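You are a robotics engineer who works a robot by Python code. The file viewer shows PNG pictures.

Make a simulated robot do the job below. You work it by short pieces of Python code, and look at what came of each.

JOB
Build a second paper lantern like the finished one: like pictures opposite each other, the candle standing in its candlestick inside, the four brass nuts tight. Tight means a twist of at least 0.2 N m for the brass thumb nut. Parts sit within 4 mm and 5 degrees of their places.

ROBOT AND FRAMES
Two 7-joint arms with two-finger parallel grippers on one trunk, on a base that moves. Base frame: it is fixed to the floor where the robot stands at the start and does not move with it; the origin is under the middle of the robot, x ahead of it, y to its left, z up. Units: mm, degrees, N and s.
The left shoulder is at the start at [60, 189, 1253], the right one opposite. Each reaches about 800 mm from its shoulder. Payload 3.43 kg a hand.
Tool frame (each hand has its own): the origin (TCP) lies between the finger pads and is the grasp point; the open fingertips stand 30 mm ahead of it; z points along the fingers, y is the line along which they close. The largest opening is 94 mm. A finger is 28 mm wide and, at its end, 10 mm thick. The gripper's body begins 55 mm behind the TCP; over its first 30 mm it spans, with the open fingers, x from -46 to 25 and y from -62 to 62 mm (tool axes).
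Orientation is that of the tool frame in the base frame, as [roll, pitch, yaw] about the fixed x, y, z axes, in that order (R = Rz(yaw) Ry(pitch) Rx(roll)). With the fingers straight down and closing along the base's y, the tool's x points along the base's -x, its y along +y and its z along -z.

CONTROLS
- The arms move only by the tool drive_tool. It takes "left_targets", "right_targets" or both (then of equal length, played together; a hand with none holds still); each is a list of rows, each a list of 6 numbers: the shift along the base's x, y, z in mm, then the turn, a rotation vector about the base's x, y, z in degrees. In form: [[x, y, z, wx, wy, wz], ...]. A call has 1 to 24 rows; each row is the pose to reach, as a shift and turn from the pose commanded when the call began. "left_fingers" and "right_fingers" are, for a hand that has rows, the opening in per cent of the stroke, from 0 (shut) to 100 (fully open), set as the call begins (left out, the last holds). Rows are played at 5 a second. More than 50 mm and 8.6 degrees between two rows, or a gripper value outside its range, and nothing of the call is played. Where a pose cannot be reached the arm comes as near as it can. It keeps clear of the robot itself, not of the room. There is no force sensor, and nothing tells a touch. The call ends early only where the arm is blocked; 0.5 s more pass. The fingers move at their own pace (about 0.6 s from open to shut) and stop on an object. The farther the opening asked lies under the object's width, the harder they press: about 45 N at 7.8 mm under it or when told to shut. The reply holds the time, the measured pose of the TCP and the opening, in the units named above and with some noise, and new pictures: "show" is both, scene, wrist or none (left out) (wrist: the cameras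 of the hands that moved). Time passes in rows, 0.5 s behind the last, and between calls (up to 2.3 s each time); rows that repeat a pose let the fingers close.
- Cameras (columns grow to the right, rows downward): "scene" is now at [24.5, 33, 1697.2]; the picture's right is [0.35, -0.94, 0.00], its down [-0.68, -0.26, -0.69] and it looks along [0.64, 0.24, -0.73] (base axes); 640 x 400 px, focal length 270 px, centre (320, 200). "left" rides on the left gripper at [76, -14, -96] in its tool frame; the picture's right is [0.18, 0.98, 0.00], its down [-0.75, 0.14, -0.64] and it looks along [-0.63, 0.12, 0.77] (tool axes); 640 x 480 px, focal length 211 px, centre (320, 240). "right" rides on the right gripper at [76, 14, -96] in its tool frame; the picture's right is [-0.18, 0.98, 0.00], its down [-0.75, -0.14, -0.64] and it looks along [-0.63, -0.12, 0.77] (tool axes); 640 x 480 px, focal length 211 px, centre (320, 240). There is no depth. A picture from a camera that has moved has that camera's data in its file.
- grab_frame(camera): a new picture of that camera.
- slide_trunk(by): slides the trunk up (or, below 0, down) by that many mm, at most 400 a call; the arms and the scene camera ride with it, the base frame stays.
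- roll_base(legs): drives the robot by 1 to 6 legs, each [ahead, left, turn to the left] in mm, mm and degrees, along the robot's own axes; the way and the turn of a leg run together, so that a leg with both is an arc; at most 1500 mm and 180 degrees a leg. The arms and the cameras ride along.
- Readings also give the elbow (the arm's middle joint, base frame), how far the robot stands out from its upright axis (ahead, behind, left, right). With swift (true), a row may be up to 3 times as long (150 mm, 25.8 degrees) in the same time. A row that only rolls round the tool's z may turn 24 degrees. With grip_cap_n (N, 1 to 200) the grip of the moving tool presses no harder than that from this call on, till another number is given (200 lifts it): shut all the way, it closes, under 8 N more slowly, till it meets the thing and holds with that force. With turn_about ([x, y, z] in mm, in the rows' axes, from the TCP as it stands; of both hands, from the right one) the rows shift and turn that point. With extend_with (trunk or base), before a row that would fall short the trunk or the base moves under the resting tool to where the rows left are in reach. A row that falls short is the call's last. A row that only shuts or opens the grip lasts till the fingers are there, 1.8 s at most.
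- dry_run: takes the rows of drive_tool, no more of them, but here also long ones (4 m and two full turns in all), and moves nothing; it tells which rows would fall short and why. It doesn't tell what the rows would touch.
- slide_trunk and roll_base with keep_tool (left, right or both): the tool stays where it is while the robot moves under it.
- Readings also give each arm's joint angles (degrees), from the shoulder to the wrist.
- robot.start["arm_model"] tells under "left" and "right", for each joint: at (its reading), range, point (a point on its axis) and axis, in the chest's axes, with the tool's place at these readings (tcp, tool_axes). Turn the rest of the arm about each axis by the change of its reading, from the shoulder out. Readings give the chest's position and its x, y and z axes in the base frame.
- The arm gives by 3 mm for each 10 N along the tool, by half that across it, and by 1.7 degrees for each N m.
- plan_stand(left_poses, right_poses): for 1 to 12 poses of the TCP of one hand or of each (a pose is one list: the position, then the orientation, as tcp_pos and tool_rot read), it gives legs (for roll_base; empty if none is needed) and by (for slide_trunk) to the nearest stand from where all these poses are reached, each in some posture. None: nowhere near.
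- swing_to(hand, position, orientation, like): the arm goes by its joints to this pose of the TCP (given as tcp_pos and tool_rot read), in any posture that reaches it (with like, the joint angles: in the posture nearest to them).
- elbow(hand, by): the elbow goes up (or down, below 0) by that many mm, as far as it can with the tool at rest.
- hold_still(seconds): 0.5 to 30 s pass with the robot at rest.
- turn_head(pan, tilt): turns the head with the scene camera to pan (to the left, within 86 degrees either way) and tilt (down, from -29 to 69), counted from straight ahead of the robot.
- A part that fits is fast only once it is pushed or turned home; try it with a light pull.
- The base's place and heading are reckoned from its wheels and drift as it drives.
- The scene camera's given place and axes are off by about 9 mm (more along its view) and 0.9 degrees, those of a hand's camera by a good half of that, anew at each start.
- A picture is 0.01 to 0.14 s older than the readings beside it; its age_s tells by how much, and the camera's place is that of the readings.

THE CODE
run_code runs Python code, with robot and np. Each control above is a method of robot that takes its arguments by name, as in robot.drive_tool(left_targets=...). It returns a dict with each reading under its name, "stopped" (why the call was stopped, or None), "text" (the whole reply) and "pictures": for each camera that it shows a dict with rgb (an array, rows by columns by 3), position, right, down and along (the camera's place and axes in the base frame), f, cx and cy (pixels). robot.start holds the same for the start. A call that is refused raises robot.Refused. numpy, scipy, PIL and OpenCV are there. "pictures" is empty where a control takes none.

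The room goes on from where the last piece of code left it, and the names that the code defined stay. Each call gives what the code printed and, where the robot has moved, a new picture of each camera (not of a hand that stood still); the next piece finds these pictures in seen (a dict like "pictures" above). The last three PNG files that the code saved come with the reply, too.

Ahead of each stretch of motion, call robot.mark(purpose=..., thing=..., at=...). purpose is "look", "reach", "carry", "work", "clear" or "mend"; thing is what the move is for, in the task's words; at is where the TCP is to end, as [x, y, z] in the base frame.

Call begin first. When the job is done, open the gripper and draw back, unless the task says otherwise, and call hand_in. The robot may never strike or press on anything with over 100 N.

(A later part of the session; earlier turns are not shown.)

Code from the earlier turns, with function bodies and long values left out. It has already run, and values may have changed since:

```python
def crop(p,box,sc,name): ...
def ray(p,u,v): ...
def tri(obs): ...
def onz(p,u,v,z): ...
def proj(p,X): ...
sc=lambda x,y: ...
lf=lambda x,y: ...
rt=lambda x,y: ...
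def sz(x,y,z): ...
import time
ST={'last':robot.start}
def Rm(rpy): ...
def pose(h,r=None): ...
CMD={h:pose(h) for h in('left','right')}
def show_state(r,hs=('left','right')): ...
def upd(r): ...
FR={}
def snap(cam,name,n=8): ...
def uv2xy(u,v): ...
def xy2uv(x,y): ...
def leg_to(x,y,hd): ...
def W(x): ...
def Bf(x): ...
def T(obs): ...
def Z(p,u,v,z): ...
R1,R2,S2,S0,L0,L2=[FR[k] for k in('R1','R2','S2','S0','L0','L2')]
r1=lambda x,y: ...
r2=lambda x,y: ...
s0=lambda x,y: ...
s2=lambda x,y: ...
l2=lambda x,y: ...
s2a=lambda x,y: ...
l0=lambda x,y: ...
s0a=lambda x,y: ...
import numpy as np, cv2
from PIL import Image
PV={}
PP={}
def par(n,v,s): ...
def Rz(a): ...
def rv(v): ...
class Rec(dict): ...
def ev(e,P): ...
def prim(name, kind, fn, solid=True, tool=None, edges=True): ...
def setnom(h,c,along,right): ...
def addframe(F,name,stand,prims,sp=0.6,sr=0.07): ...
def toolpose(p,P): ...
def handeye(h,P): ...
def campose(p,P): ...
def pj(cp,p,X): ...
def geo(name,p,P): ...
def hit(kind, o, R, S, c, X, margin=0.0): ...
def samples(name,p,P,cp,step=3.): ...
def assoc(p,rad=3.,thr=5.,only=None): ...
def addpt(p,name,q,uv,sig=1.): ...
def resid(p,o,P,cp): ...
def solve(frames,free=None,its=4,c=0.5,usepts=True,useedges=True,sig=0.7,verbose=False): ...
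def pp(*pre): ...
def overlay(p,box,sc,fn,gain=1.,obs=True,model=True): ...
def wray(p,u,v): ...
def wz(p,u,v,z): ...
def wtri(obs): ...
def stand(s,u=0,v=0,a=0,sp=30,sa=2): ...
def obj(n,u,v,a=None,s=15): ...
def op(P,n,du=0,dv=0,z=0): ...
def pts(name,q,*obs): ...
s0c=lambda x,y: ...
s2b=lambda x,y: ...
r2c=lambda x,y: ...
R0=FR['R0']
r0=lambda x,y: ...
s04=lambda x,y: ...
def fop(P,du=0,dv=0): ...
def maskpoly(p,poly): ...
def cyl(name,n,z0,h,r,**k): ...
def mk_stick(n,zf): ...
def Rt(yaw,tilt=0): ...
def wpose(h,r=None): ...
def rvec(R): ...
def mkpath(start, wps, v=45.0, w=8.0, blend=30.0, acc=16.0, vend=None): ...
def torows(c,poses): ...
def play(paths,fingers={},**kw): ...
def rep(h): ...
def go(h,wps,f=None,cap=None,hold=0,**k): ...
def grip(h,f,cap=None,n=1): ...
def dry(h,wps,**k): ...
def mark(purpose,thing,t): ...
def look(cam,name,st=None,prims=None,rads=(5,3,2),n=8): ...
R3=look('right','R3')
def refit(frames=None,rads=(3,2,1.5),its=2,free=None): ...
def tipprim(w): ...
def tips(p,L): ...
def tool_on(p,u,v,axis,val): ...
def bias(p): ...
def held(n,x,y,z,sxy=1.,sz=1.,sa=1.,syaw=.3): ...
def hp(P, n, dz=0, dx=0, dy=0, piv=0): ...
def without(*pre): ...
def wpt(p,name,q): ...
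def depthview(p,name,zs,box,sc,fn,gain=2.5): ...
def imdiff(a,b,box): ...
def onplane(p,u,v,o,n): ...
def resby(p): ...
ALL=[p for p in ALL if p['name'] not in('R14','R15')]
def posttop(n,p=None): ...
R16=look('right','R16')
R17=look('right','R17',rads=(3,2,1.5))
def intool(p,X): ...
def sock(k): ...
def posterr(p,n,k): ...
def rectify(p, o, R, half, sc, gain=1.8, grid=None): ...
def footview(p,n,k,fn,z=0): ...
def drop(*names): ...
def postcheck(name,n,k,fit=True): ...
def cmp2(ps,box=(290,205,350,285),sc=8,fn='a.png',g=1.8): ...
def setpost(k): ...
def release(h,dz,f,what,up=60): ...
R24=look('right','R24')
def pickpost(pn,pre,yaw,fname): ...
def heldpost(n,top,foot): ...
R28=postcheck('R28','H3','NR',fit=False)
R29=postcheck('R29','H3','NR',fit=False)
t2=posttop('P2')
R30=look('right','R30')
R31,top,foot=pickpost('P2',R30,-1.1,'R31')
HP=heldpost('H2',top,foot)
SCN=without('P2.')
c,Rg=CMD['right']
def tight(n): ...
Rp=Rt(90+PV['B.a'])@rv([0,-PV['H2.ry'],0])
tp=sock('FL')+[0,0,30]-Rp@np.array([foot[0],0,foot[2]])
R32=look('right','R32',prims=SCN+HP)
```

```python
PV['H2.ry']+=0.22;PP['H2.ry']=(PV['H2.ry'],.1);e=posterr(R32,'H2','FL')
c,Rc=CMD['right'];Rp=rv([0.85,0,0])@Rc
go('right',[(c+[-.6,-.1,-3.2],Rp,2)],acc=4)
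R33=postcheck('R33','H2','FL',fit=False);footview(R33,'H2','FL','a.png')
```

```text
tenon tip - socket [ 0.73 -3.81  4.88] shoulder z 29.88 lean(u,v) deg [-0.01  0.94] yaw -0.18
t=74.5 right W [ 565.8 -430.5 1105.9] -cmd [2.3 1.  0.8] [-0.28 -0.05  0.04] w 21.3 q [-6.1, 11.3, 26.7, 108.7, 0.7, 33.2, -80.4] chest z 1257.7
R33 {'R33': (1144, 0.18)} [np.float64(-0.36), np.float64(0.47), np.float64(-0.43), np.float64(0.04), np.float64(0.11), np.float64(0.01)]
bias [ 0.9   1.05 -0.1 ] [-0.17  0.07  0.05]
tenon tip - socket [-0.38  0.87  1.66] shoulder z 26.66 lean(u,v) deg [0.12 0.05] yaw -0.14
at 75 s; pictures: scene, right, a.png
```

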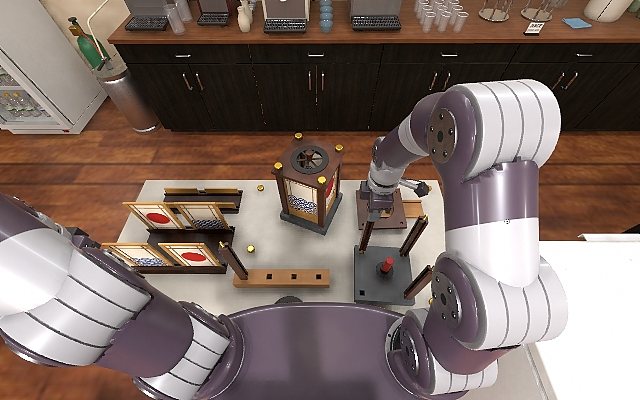

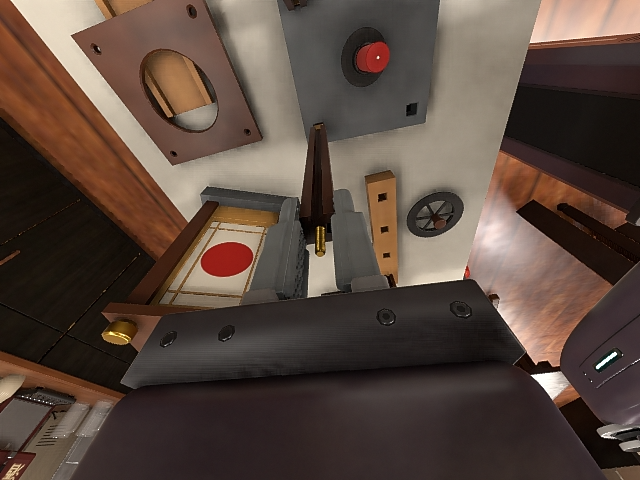

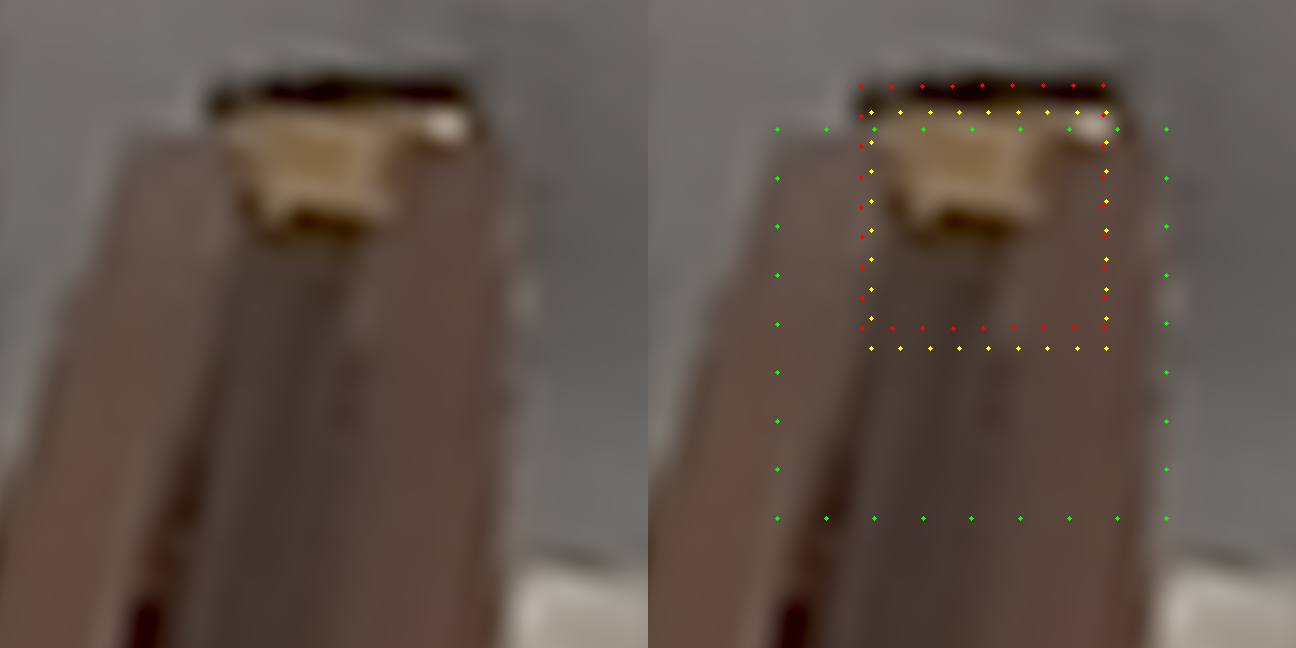

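```python
c=CMD['right'][0]+[.2,-.7,0]
go('right',[(c+[0,0,-.5],Rp,2),(c+[0,0,-7],Rp,2.5),(c+[0,0,-29.5],Rp,5)],blend=1,acc=4)
R34=postcheck('R34','H2','FL',fit=False);print(imdiff(R33,R34,(305,205,333,258)))
# panels and boards in their racks
par('A.w',62.3,1.5);par('A.t',2.9,.4);par('A.h',196,5);par('A.z',5,3);par('E.t',2.9,.4);par('E.h',36,4);par('E.z',15,8)
for nm,ob in dict(FL_l=[s2a(8,581),l0(1031,146),l2(759,508)],FL_r=[s2a(376,581),l0(732,346),l2(581,484)],FR_l=[s2a(456,581),l0(683,386),l2(535,476),(R30,612,146)],FR_r=[s2a(828,581),l2(331,443),s0a(628,550),(R30,476,171)],BL_l=[s2a(175,255),l0(1079,433)],BL_r=[s2a(515,255),(R30,569,244)],BR_r=[s2a(918,255),l0(648,624),s0a(547,247),(R30,449.5,260)],EB_l=[s2a(507,141),l0(1001,489)],EB_r=[s2a(1095,141),s0a(552,190),l0(746,598),(R30,414,263)],EF_r=[s2a(1070,260),(R30,410,245)]).items(): print(nm,wtri(ob))
_=overlay(R30,(390,60,640,290),5.5,'a.png',1.3,model=False)
```

```text
t=76.5 right W [ 563.7 -431.2 1079.8] -cmd [-0.   1.   4.2] [-0.3  -0.35 -0.07] w 21.3 q [-6.1, 14.1, 29.0, 108.2, 0.5, 28.5, -80.3] chest z 1257.5
R34 {'R34': (1148, 0.17)} [np.float64(0.15), np.float64(0.3), np.float64(-0.2), np.float64(0.03), np.float64(0.07), np.float64(0.06)]
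bias [-0.1   1.37  3.61] [-0.32 -0.15  0.05]
tenon tip - socket [ -0.14  -0.25 -24.13] shoulder z 0.87 lean(u,v) deg [-0.1   0.21] yaw -0.14
((2.808365473505603e-05, -0.06378450815723724), 0.9678074702804471)
FL_l (array([529.4, 330.9, 994.5]), [1.4, 0.9, 0.6])
FL_r (array([528. , 201.5, 994.7]), [1.1, 1.5, 1.3])
FR_l (array([527.6, 171.4, 994.7]), [0.9, 1.4, 0.1, 1.8])
FR_r (array([525.9,  41.3, 993.8]), [0.7, 1.2, 1.0, 1.2])
BL_l (array([669.9, 328.2, 994.2]), [0.3, 0.3])
BL_r (array([665. , 195.1, 995.8]), [2.0, 2.0])
BR_r (array([664.9,  38. , 993.7]), [0.6, 1.6, 1.6, 1.1])
EB_l (array([835.6, 321.8, 845.6]), [1.9, 1.9])
EB_r (array([825.4,  38.1, 849.9]), [7.1, 3.5, 2.6, 9.5])
EF_r (array([759.1,  33. , 851. ]), [0.4, 0.4])
at 77 s; pictures: scene, right, a.png
```

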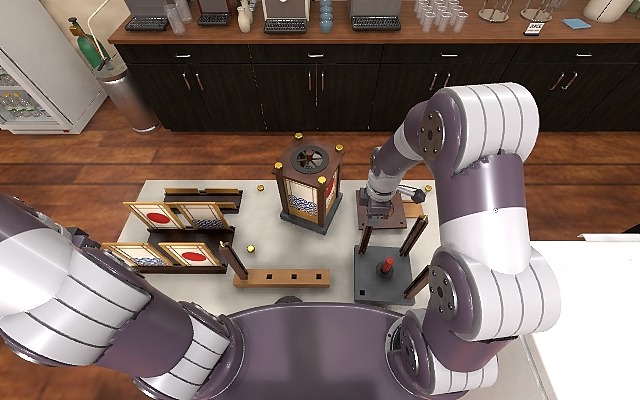

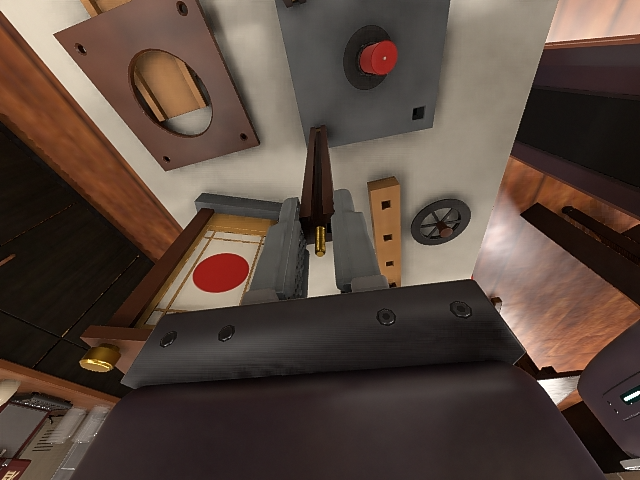

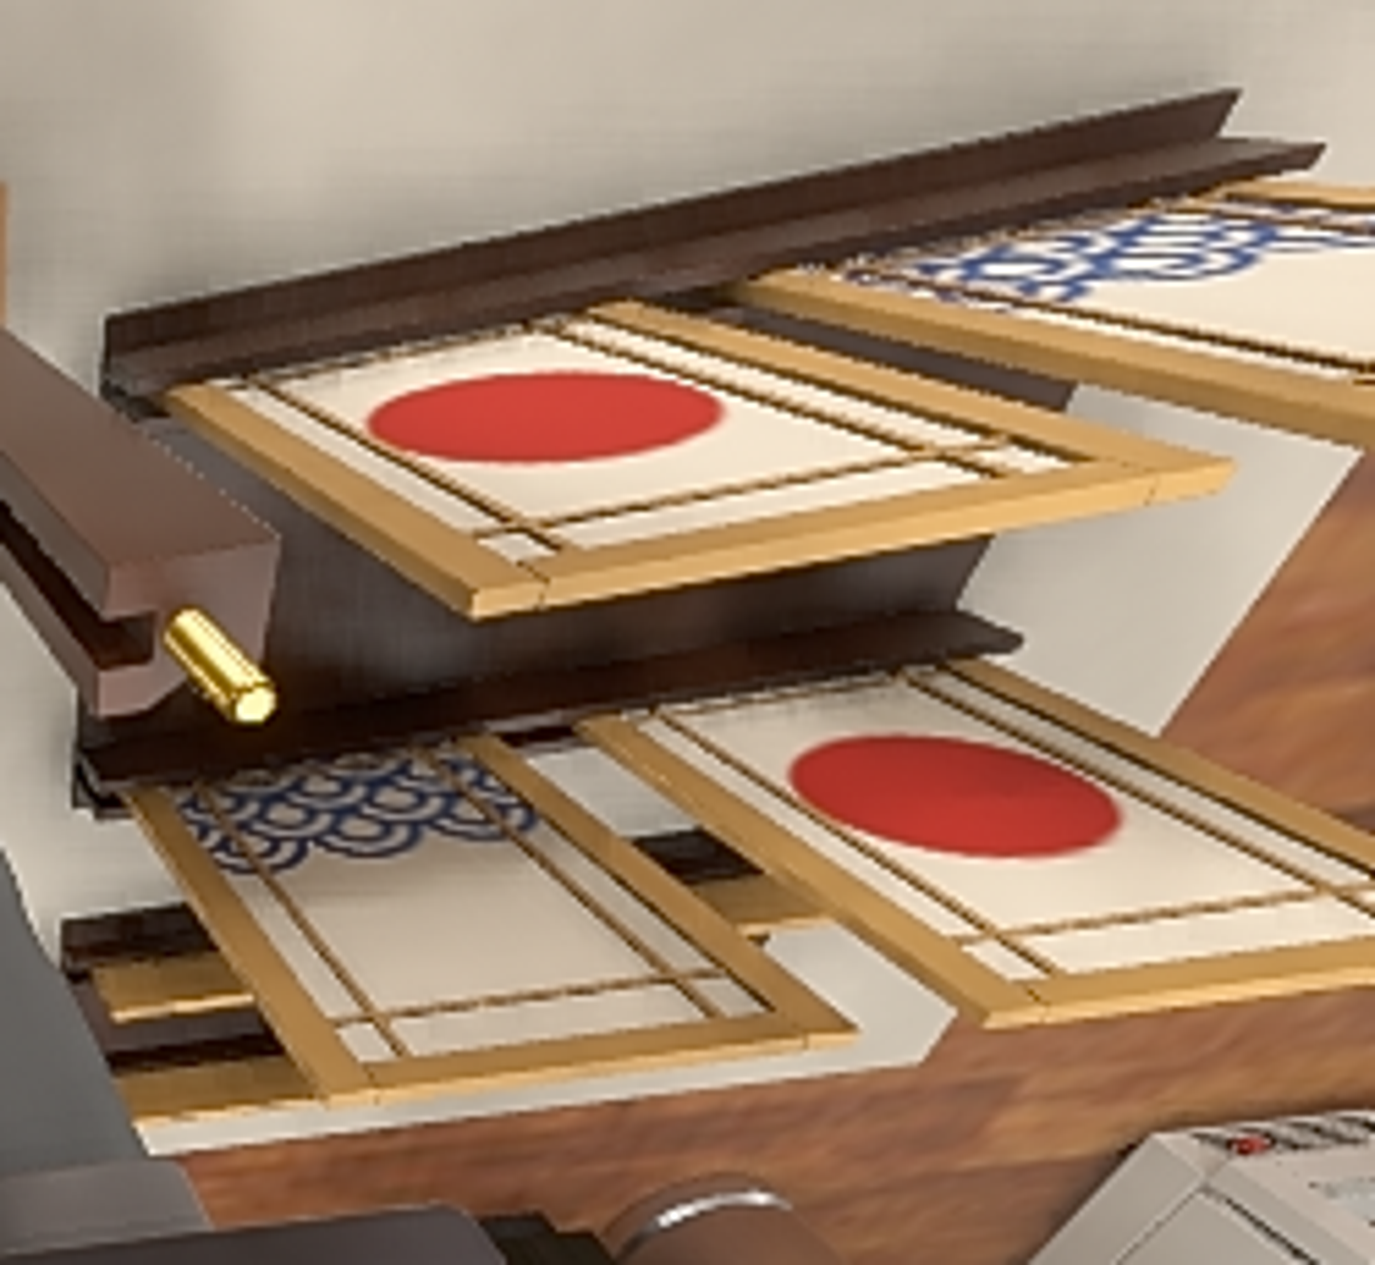

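```python
release('right',3.6,46,'post');setpost('FL')
for n,(u,v) in dict(A1=(526.7,106.3),A2=(528.7,266.2),A3=(665,103),A4=(668,262.5)).items():
    obj(n,u,v,-1,s=4);par(n+'.t',0,1)
    def af(P,n=n):
        o,R=op(P,n,z=P['A.z']);return o+R@np.array([-np.radians(P[n+'.t'])*P['A.h'],0,0]),R@rv([0,P[n+'.t'],0]),(P['A.t'],P['A.w'],P['A.h'])
    prim(n+'.box','box',af,edges='nobot')
par('A.w',64.8,1);par('A.z',4,0);par('A.h',189,2)
for n,(u,v) in dict(E1=(760,98.5),E2=(763,258),E3=(832,98),E4=(835,257)).items():
    obj(n,u,v,-1,s=5);prim(n+'.box','box',lambda P,n=n:(*op(P,n,z=P['E.z']),(P['E.t'],P['A.w'],P['E.h'])),edges='nobot')
par('E.z',4,0);par('E.h',42,4)
RK=[f'{a}{i}.box' for a in 'AE' for i in(1,2,3,4)];SCN+=RK
cr=CMD['right'][0];cl=CMD['left'][0];t1=posttop('P1')
pr=mkpath(CMD['right'],[(cr+[0,0,75],Rt(83)),(np.array([421,-757,1180.]),Rt(22))],blend=25)
pl=mkpath(CMD['left'],[(np.r_[465,40,1150],Rt(-70)),(t1+[0,0,72],Rt(-91)),(t1+[0,0,60],Rt(-91))],blend=20)
mark('reach','post',t1+[0,0,12])
play({'right':pr,'left':pl},{'left':46})
L3=look('left','L3');print(bias(L3));R35=look('right','R35',prims=without('A','E'))
_=overlay(L3,(0,0,640,340),2.2,'a.png',1.2)
dry('left',[(t1+[0,0,65],Rt(-91)),(np.r_[425,-418,1125],Rt(-94.6)),(np.r_[425,-418,1075],Rt(-94.6))])
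```

```text
t=77.2 right W [ 563.4 -433.2 1077.3] -cmd [-0.4 -1.  -1.9] [ 0.3  -0.29  0.03] w 46.1 q [-5.6, 14.0, 29.0, 108.3, 1.4, 28.4, -81.6] chest z 1258.1
t=81.0 right W [ 418.5 -758.4 1179.5] -cmd [-2.5 -1.4 -0.5] [ 0.04 -0.09 -0.  ] w 46.1 q [56.8, 7.0, 20.0, 105.3, 0.1, 47.6, -79.5] chest z 1257.2
t=81.0 left W [ 482.5  -44.5 1126.5] -cmd [-0.4 -1.4 -0. ] [-0.21 -0.3   0.  ] w 45.9 q [10.9, 0.3, 20.2, 130.8, 0.7, 28.4, -102.0] chest z 1257.2
L3 {'L3': (1150, 0.33)} [np.float64(-0.35), np.float64(-0.83), np.float64(-0.75), np.float64(-0.23), np.float64(-0.06), np.float64(0.0)]
(array([-1.2216975 , -1.89190402, -0.39237205]), array([-0.46797664, -0.34650364, -0.06166178]))
R35 {'R35': (1156, 0.23)} [np.float64(0.53), np.float64(-0.1), np.float64(-0.32), np.float64(0.02), np.float64(0.03), np.float64(-0.02)]
every row is in reach
at 81 s; pictures: scene, right, left, a.png
```

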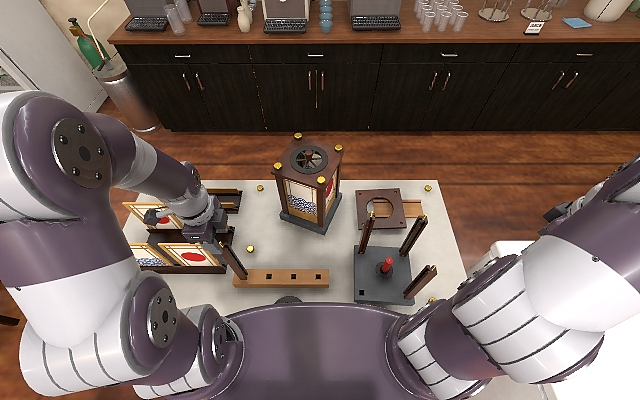

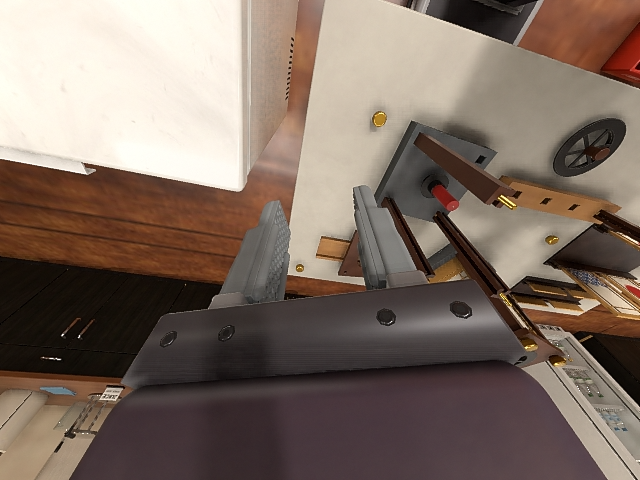

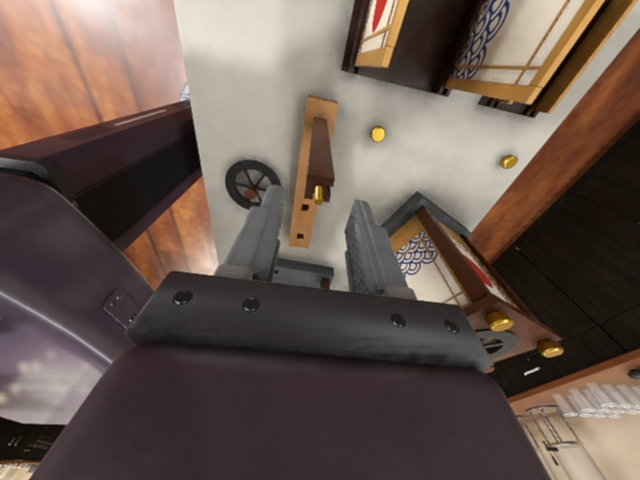

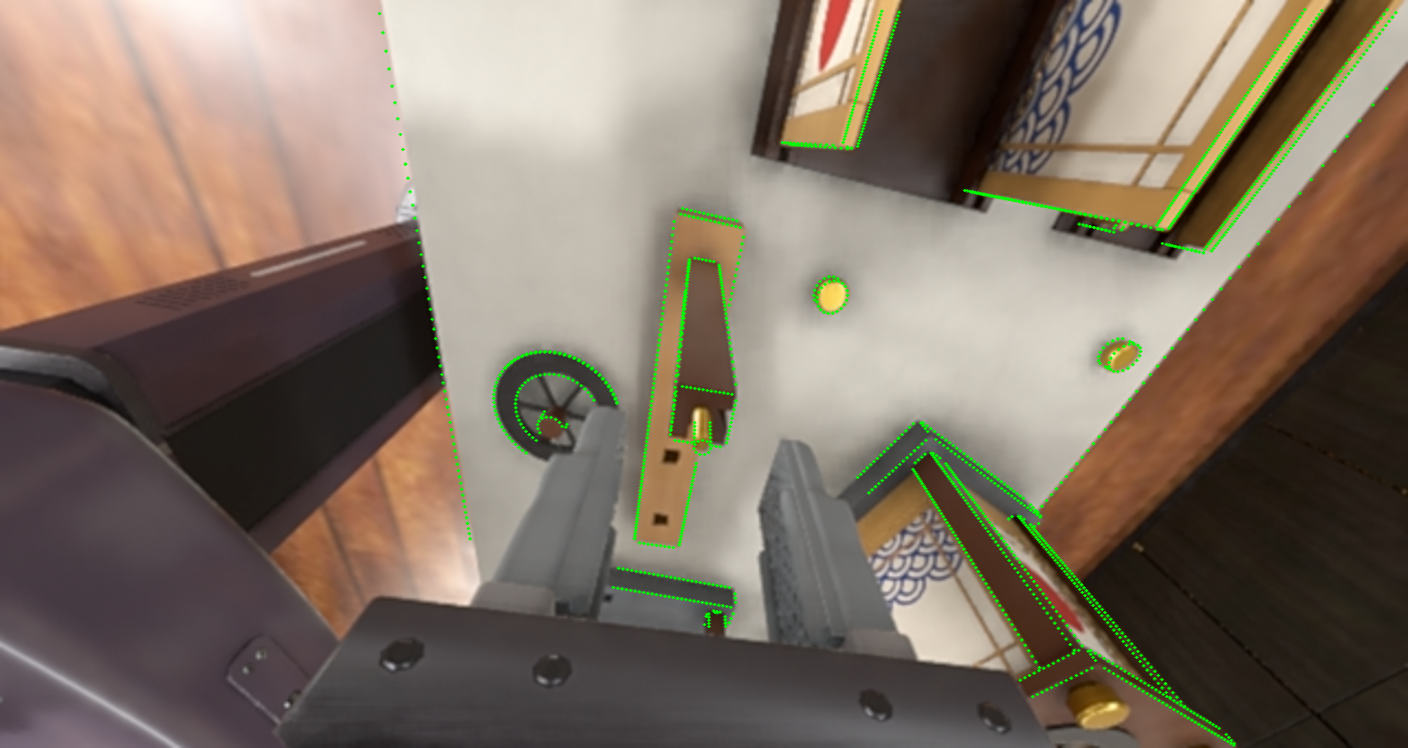

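```python
for n in('L0','L2','S0','S2','S3','R30','R31'): FR[n]['prims']=[x for x in FR[n]['prims'] if x not in RK]+RK
drop('R35','R25','R12','R7')
RF=[FR[n] for n in('L0','L2','S0','S2','S3','R30','R31','L3')]
refit(RF,rads=(4,3),free=lambda n:n[0] in'AE')
t0=time.time();refit(rads=(2,1.5));print(time.time()-t0)
pp('T.z','B.','P.','P1','A','E','left','right','L3','L2','L0','G.')
print(bias(L3))
_=overlay(R30,(390,60,640,290),5,'a.png',1.3);_=overlay(L0,(230,40,510,300),4.5,'b.png',1.1)
```

```text
{'L0': (1245, 0.22), 'L2': (1169, 0.24), 'S0': (1171, 0.18), 'S2': (1150, 0.22), 'S3': (1354, 0.22), 'R30': (2144, 0.22), 'R31': (2151, 0.22), 'L3': (1176, 0.29)}
{'S0': (1155, 0.16), 'R0': (950, 0.16), 'R1': (796, 0.21), 'L0': (1202, 0.21), 'S2': (1129, 0.18), 'R2': (1063, 0.13), 'L2': (1135, 0.19), 'R3': (1433, 0.16), 'S3': (1330, 0.17), 'R4': (1192, 0.16), 'R5': (1027, 0.13), 'R11': (752, 0.11), 'R13': (1173, 0.19), 'R16': (1465, 0.13), 'R17': (1501, 0.14), 'R24': (1294, 0.13), 'R30': (2095, 0.18), 'R31': (2084, 0.17), 'L3': (1144, 0.22)}
10.735591888427734
right.e0=-0.92(0.25)  right.e1=0.00(0.24)  right.e2=4.49(0.60)  right.e3=0.37(0.02)  right.e4=0.12(0.03)  right.e5=0.21(0.04)  right.f=-0.00(0.00)  left.e0=1.99(0.52)  left.e1=1.67(0.50)  left.e2=-1.68(0.76)  left.e3=0.46(0.05)  left.e4=-0.03(0.05)  left.e5=-0.17(0.05)  left.f=0.00(0.00)  T.z=801.56(0.62)  B.u=489.12(0.26)  B.v=-493.70(0.26)  B.a=-4.72(0.04)  B.s=91.94(0.06)  B.h=33.63(0.08)  B.p=69.93(0.05)  B.k=7.29(0.04)  B.r=16.57(0.10)  P.s=10.80(0.01)  P.h=230.69(0.21)  P.st=21.34(0.21)  P.sr=2.67(0.07)  P1.u=483.33(0.32)  P1.v=-43.01(0.32)  P1.a=0.51(0.31)  P1.tu=0.01(0.04)  P1.tv=-0.00(0.04)  L0.n0=-0.38(0.47)  L0.n1=-0.06(0.47)  L0.n2=-0.03(0.37)  L0.n3=0.03(0.05)  L0.n4=0.05(0.05)  L0.n5=-0.00(0.05)  L2.n0=-0.17(0.44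)  L2.n1=0.11(0.43)  L2.n2=-0.33(0.37)  L2.n3=0.06(0.05)  L2.n4=0.00(0.05)  L2.n5=-0.02(0.05)  G.x=13.35(0.14)  G.y=0.98(0.28)  G.z=29.99(0.30)  P.tl=24.00(0.00)  P.ts=7.00(0.00)  A.w=64.94(0.09)  A.t=2.92(0.03)  A.h=189.98(0.26)  A.z=4.00(0.00)  E.t=2.71(0.12)  E.h=41.30(1.20)  E.z=4.00(0.00)  A1.u=526.28(0.38)  A1.v=106.28(0.37)  A1.a=-1.05(0.07)  A1.t=-0.04(0.07)  A2.u=529.33(0.47)  A2.v=265.61(0.49)  A2.a=-1.15(0.08)  A2.t=0.02(0.07)  A3.u=666.25(0.45)  A3.v=103.41(0.39)  A3.a=-1.12(0.12)  A3.t=-0.06(0.14)  A4.u=669.28(0.53)  A4.v=262.86(0.51)  A4.a=-1.26(0.12)  A4.t=0.09(0.12)  E1.u=764.46(1.16)  E1.v=100.52(0.73)  E1.a=-1.06(0.76)  E2.u=766.86(1.67)  E2.v=257.87(5.00)  E2.a=-2.00(2.33)  E3.u=833.44(1.19)  E3.v=100.21(0.57)  E3.a=-1.23(0.24)  E4.u=836.52(1.24)  E4.v=258.87(1.10)  E4.a=-1.02(0.78)  L3.n0=0.24(0.48)  L3.n1=-0.34(0.48)  L3.n2=0.41(0.38)  L3.n3=-0.05(0.05)  L3.n4=0.05(0.05)  L3.n5=0.02(0.05)
(array([-0.62808566, -1.39540229,  0.76252745]), array([-0.28245762, -0.23366611, -0.04214585]))
at 81 s; pictures: a.png, b.png
```

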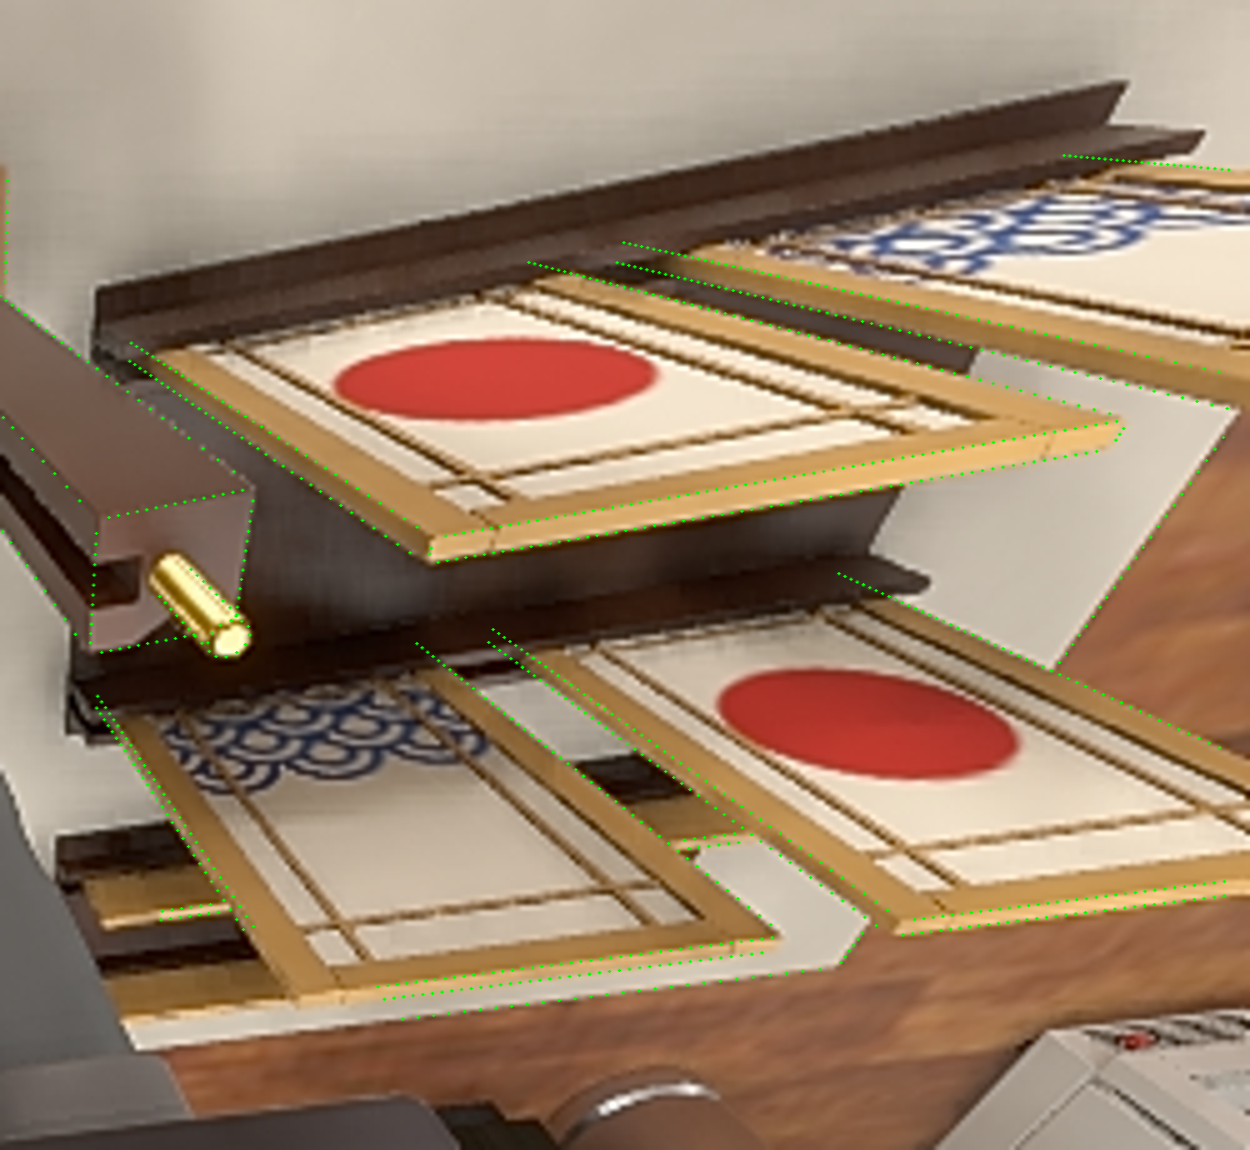

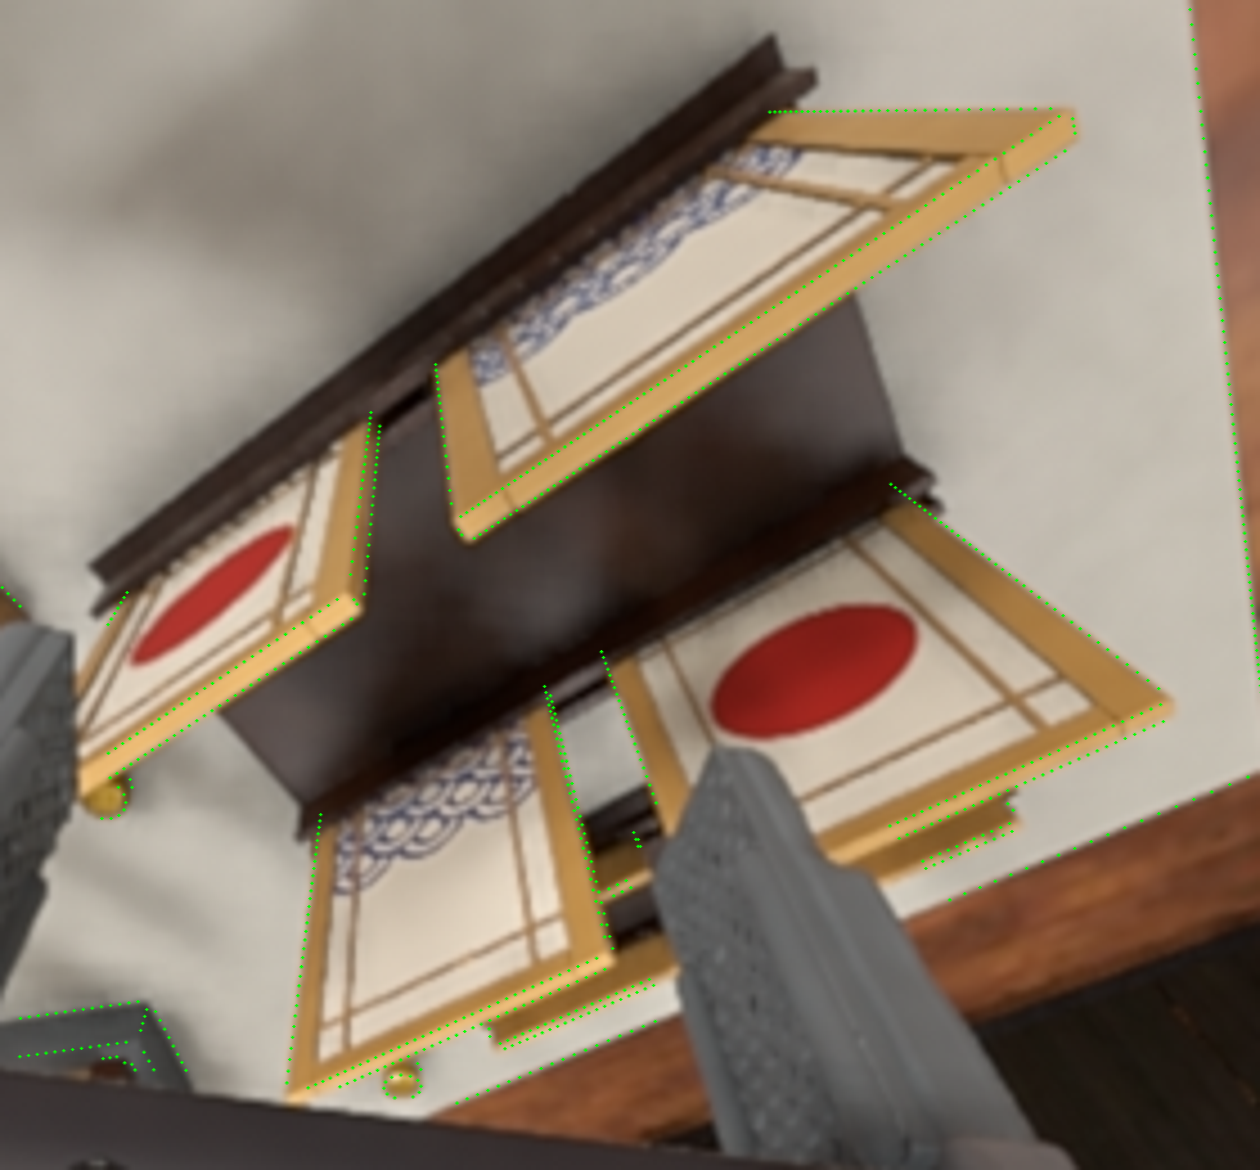

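```python
R3['pts']=[o for o in R3['pts'] if o[0].startswith('G.')]
def refit(frames=None,rads=(3,2,1.5),its=2,free=None,quiet=False):
    frames=frames or ALL
    for rad in rads:
        for p in frames: assoc(p,rad)
        s=solve(frames,its=its,usepts=True,free=free)
    if not quiet: print(s)
solve(ALL,its=2);pp('left','right','G.')
b,br=bias(L3);t=posttop('P1');R=rv(-br*[1,1,0]*.6)@Rt(-91)
go('left',[(t+[0,0,12]-b*[.8,.8,.3],R)],v=25)
L4=look('left','L4',rads=(3,2,1.5));top=intool(L4,wpt(L4,'P1.box',(0,0,1)));foot=intool(L4,wpt(L4,'P1.box',(0,0,0)));print('top',top,'foot',foot,bias(L4))
assert abs(top[0])<2 and abs(top[1])<2 and 9.5<top[2]<14
grip('left',0)
HP=heldpost('H1',top,foot);SCN=without('P1.');c,Rg=CMD['left'];tight('H1')
assert 19<ST['last']['left_width']<22.5
Rp=Rt(-90+PV['B.a'])@rv([0,-PV['H1.ry'],0]);tp=sock('NL')+[0,0,30]-Rp@np.array([foot[0],0,foot[2]])-[-.5,-1,0]
mark('carry','post',tp-[0,0,30])
go('left',[(c+[0,0,30],Rg,12),(c+[0,0,52],Rg,25),(tp+[0,0,20],Rp),(tp,Rp,10)],blend=16)
L5=look('left','L5',prims=SCN+HP);print(bias(L5))
refit([L5],free=lambda n:n.startswith(('H1.','L5.','Q')),rads=(3,2,1.5));pp('H1','Q')
e=posterr(L5,'H1','NL');footview(L5,'H1','NL','a.png');_=overlay(L5,(200,40,640,340),3.2,'b.png',1.3)
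```

```text
right.e0=-0.92(0.22)  right.e1=0.04(0.14)  right.e2=4.23(0.41)  right.e3=0.37(0.02)  right.e4=0.10(0.03)  right.e5=0.21(0.03)  right.f=-0.00(0.00)  left.e0=1.59(0.32)  left.e1=1.94(0.22)  left.e2=-1.48(0.52)  left.e3=0.46(0.05)  left.e4=-0.04(0.05)  left.e5=-0.15(0.05)  left.f=0.00(0.00)  G.x=13.36(0.12)  G.y=0.96(0.16)  G.z=30.06(0.27)
t=82.1 left W [ 483.   -43.6 1079.7] -cmd [-1.1 -1.4  1.3] [ 0.03 -0.04 -0.2 ] w 45.9 q [10.9, 6.7, 25.8, 129.3, -0.2, 18.2, -101.3] chest z 1257.2
L4 {'L4': (1151, 0.21)} [np.float64(-0.25), np.float64(-0.37), np.float64(0.4), np.float64(-0.08), np.float64(0.07), np.float64(0.04)]
top [-0.23  1.26 13.14] foot [ -0.54   1.75 243.81] (array([-1.82648008, -0.61611756,  1.45102357]), array([-0.09707376, -0.01615022, -0.08496303]))
t=82.6 left W [ 482.5  -43.7 1079.4] -cmd [-1.5 -1.6  1. ] [-0.07 -0.04 -0.2 ] w 21.5 q [11.0, 6.7, 25.9, 129.4, 0.0, 18.1, -101.6] chest z 1257.2
t=86.3 left W [ 423.6 -419.7 1109.1] -cmd [-2.1 -2.6 -0.1] [0.13 0.09 0.03] w 21.5 q [-59.6, 22.2, 16.5, 103.3, -0.2, 38.1, -34.4] chest z 1257.6
L5 {'L5': (1216, 0.23)} [np.float64(1.08), np.float64(-0.82), np.float64(1.13), np.float64(-0.06), np.float64(-0.08), np.float64(0.01)]
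(array([-0.51419047, -1.99894008,  1.26728005]), array([ 0.06216544, -0.0344425 ,  0.08110646]))
{'L5': (1182, 0.2)}
QFR.du=-0.08(0.19)  QFR.dv=-0.08(0.19)  QFR.a=0.08(1.00)  QFR.tu=-0.33(0.36)  QFR.tv=-0.23(0.51)  QFR.z=1.13(0.67)  QNR.du=-0.02(0.20)  QNR.dv=-0.00(0.20)  QNR.a=0.07(0.99)  QNR.tu=-0.23(0.14)  QNR.tv=-0.01(0.60)  QNR.z=1.00(0.70)  QFL.du=0.04(0.19)  QFL.dv=0.01(0.16)  QFL.a=-0.10(0.50)  QFL.tu=0.04(0.18)  QFL.tv=0.06(0.12)  QFL.z=0.64(0.58)  H1.x=-0.08(0.33)  H1.y=0.11(0.10)  H1.z=243.91(0.36)  H1.rx=-0.02(0.04)  H1.ry=0.27(0.14)  H1.rz=-0.03(0.28)
tenon tip - socket [0.55 1.13 6.05] shoulder z 31.05 lean(u,v) deg [-0.1  -0.38] yaw 0.09
at 86 s; pictures: scene, left, a.png, b.png
```

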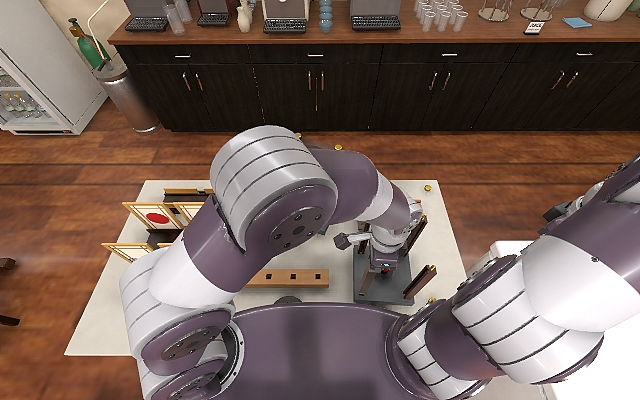

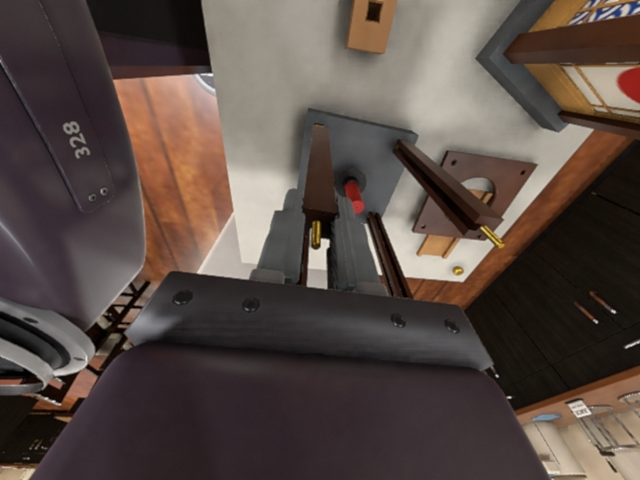

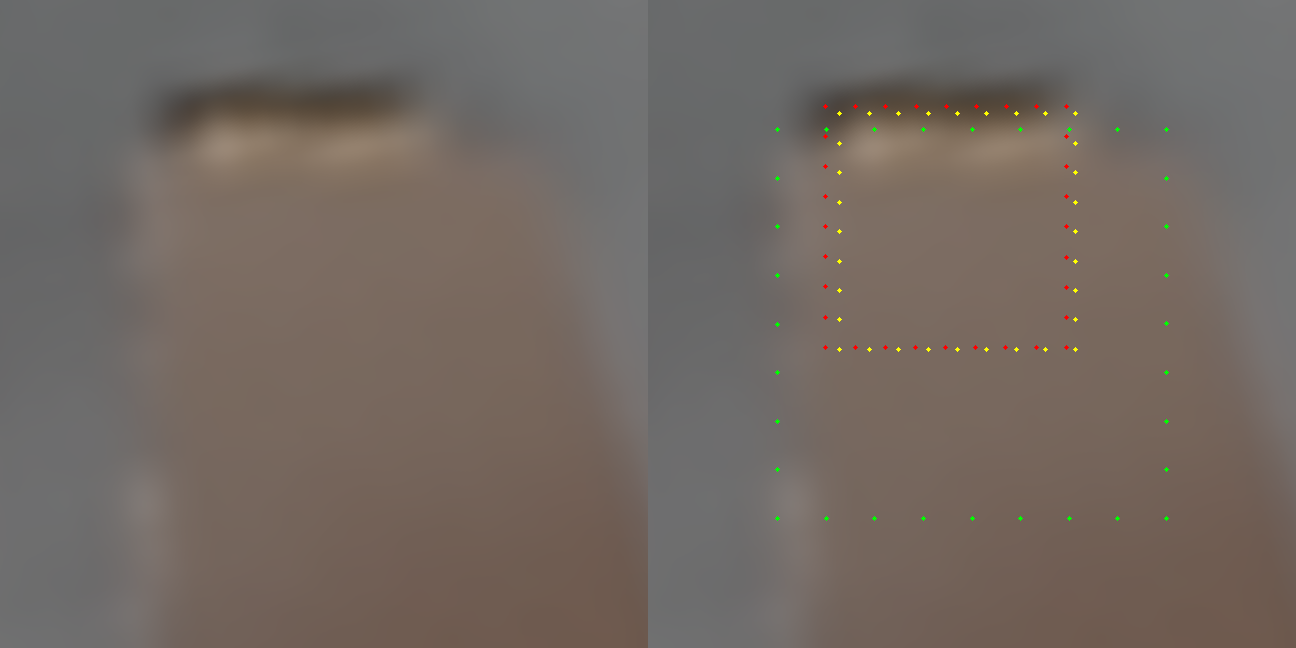

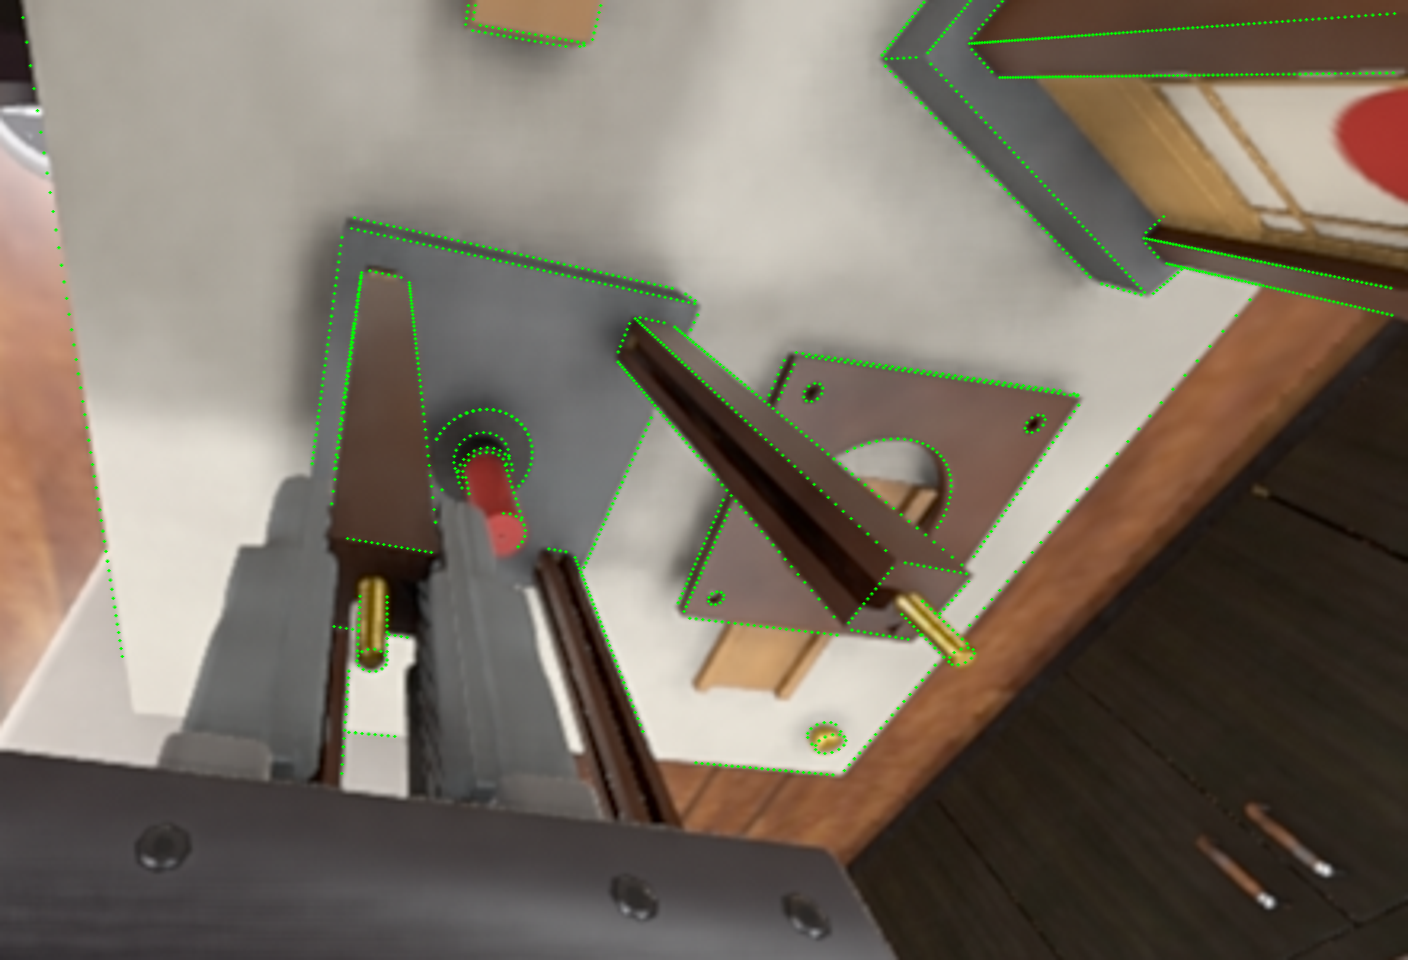

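```python
c=CMD['left'][0]+[-.7,-.3,0]
go('left',[(c+[0,0,-4],Rp,2.5),(c+[0,0,-11],Rp,2.5),(c+[0,0,-16],Rp,4)],blend=1,acc=4,vend=4)
L6=look('left','L6',prims=SCN+HP,rads=(2,1.5));drop('L6');print(bias(L6));e=posterr(L6,'H1','NL');d=imdiff(L5,L6,(303,205,331,258));print(d)
assert abs(bias(L6)[0][2]-1.2)<1.5 and abs(d[0][1])<.6
go('left',[(CMD['left'][0]+[0,0,-18],Rp,5)],acc=4)
L7=look('left','L7',prims=SCN+HP,rads=(2,1.5));drop('L7');print(bias(L7));e=posterr(L7,'H1','NL');print(imdiff(L6,L7,(303,205,331,258)))
```

```text
t=88.0 left W [ 424.7 -419.  1092.6] -cmd [-0.3 -1.7 -0.6] [ 0.12 -0.01  0.03] w 21.1 q [-59.7, 23.5, 17.7, 103.3, -0.2, 35.5, -34.2] chest z 1257.6
L6 {'L6': (1190, 0.22)} [np.float64(-0.36), np.float64(-0.24), np.float64(1.14), np.float64(-0.07), np.float64(-0.06), np.float64(0.05)]
(array([-1.01489203, -1.02499268,  1.26243602]), array([ 0.00944135, -0.07924254,  0.07142758]))
tenon tip - socket [-0.47  1.46 -9.83] shoulder z 15.17 lean(u,v) deg [-0.13 -0.35] yaw 0.1
((0.4465298633981636, -0.10704323547662398), 0.899650235823643)
t=89.3 left W [ 424.3 -419.2 1078.6] -cmd [-0.7 -1.9  3.4] [ 0.11 -0.11  0.23] w 21.1 q [-59.7, 25.2, 18.8, 102.8, -0.3, 33.3, -34.1] chest z 1257.6
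L7 {'L7': (1183, 0.23)} [np.float64(-0.28), np.float64(-0.27), np.float64(0.2), np.float64(-0.09), np.float64(-0.03), np.float64(-0.07)]
(array([-0.86043465, -1.27458349,  3.79866924]), array([ 0.03907087, -0.1806973 ,  0.12203713]))
tenon tip - socket [  0.16   1.35 -25.29] shoulder z -0.29 lean(u,v) deg [-0.23 -0.38] yaw 0.16
((-0.005018309868301429, 0.12433153167719979), 0.9755426390671436)
at 89 s; pictures: scene, left
```

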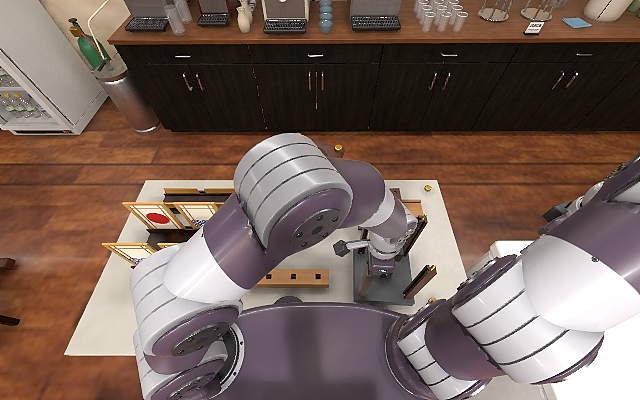

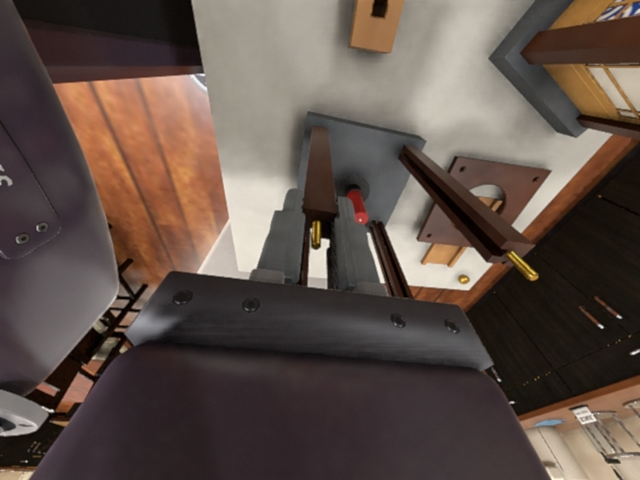

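```python
release('left',2.8,46,'post');setpost('NL')
c,Rc=CMD['left']
go('left',[(c+[0,0,55],Rc),(c+[25,45,95],Rc)],blend=20)
L8=look('left','L8');print(bias(L8))
rp=xy2uv(*ST['last']['robot x, y, heading'][:2]);hd=ST['last']['robot x, y, heading'][2]-45
prim('col','box',lambda P:(np.r_[rp,270]+Rz(hd)@[-157,0,0],Rz(hd),(72,115,700)),solid=False)
ims=[]
for p,box in((L3,(0,40,260,300)),(FR['R26'],(380,40,640,300)),(FR['R24'],(380,0,640,260))):
    q=dict(p);q['prims']=['col'];ims.append(overlay(q,box,1.9,None,1.8))
Image.fromarray(np.hstack(ims)).save('a.png')
_=overlay(L8,(160,60,560,320),3.5,'b.png',1.3)
```

```text
t=90.6 left W [ 424.6 -419.2 1078.7] -cmd [-0.4 -1.9  0.7] [ 0.11 -0.11  0.23] w 46.3 q [-59.8, 24.9, 18.8, 103.1, -0.3, 33.2, -34.0] chest z 1256.8
t=92.2 left W [ 449.1 -373.1 1174.2] -cmd [-0.9 -0.8  1.2] [-0.08 -0.09  0.03] w 46.3 q [-52.5, 12.2, 13.6, 107.6, 0.0, 46.5, -41.6] chest z 1256.8
L8 {'L8': (1278, 0.24)} [np.float64(-0.68), np.float64(-0.33), np.float64(0.69), np.float64(-0.04), np.float64(-0.02), np.float64(0.01)]
(array([-1.59292726, -0.33611423,  1.76344431]), array([-0.11107269, -0.09488412,  0.06148451]))
at 92 s; pictures: scene, left, a.png, b.png
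```

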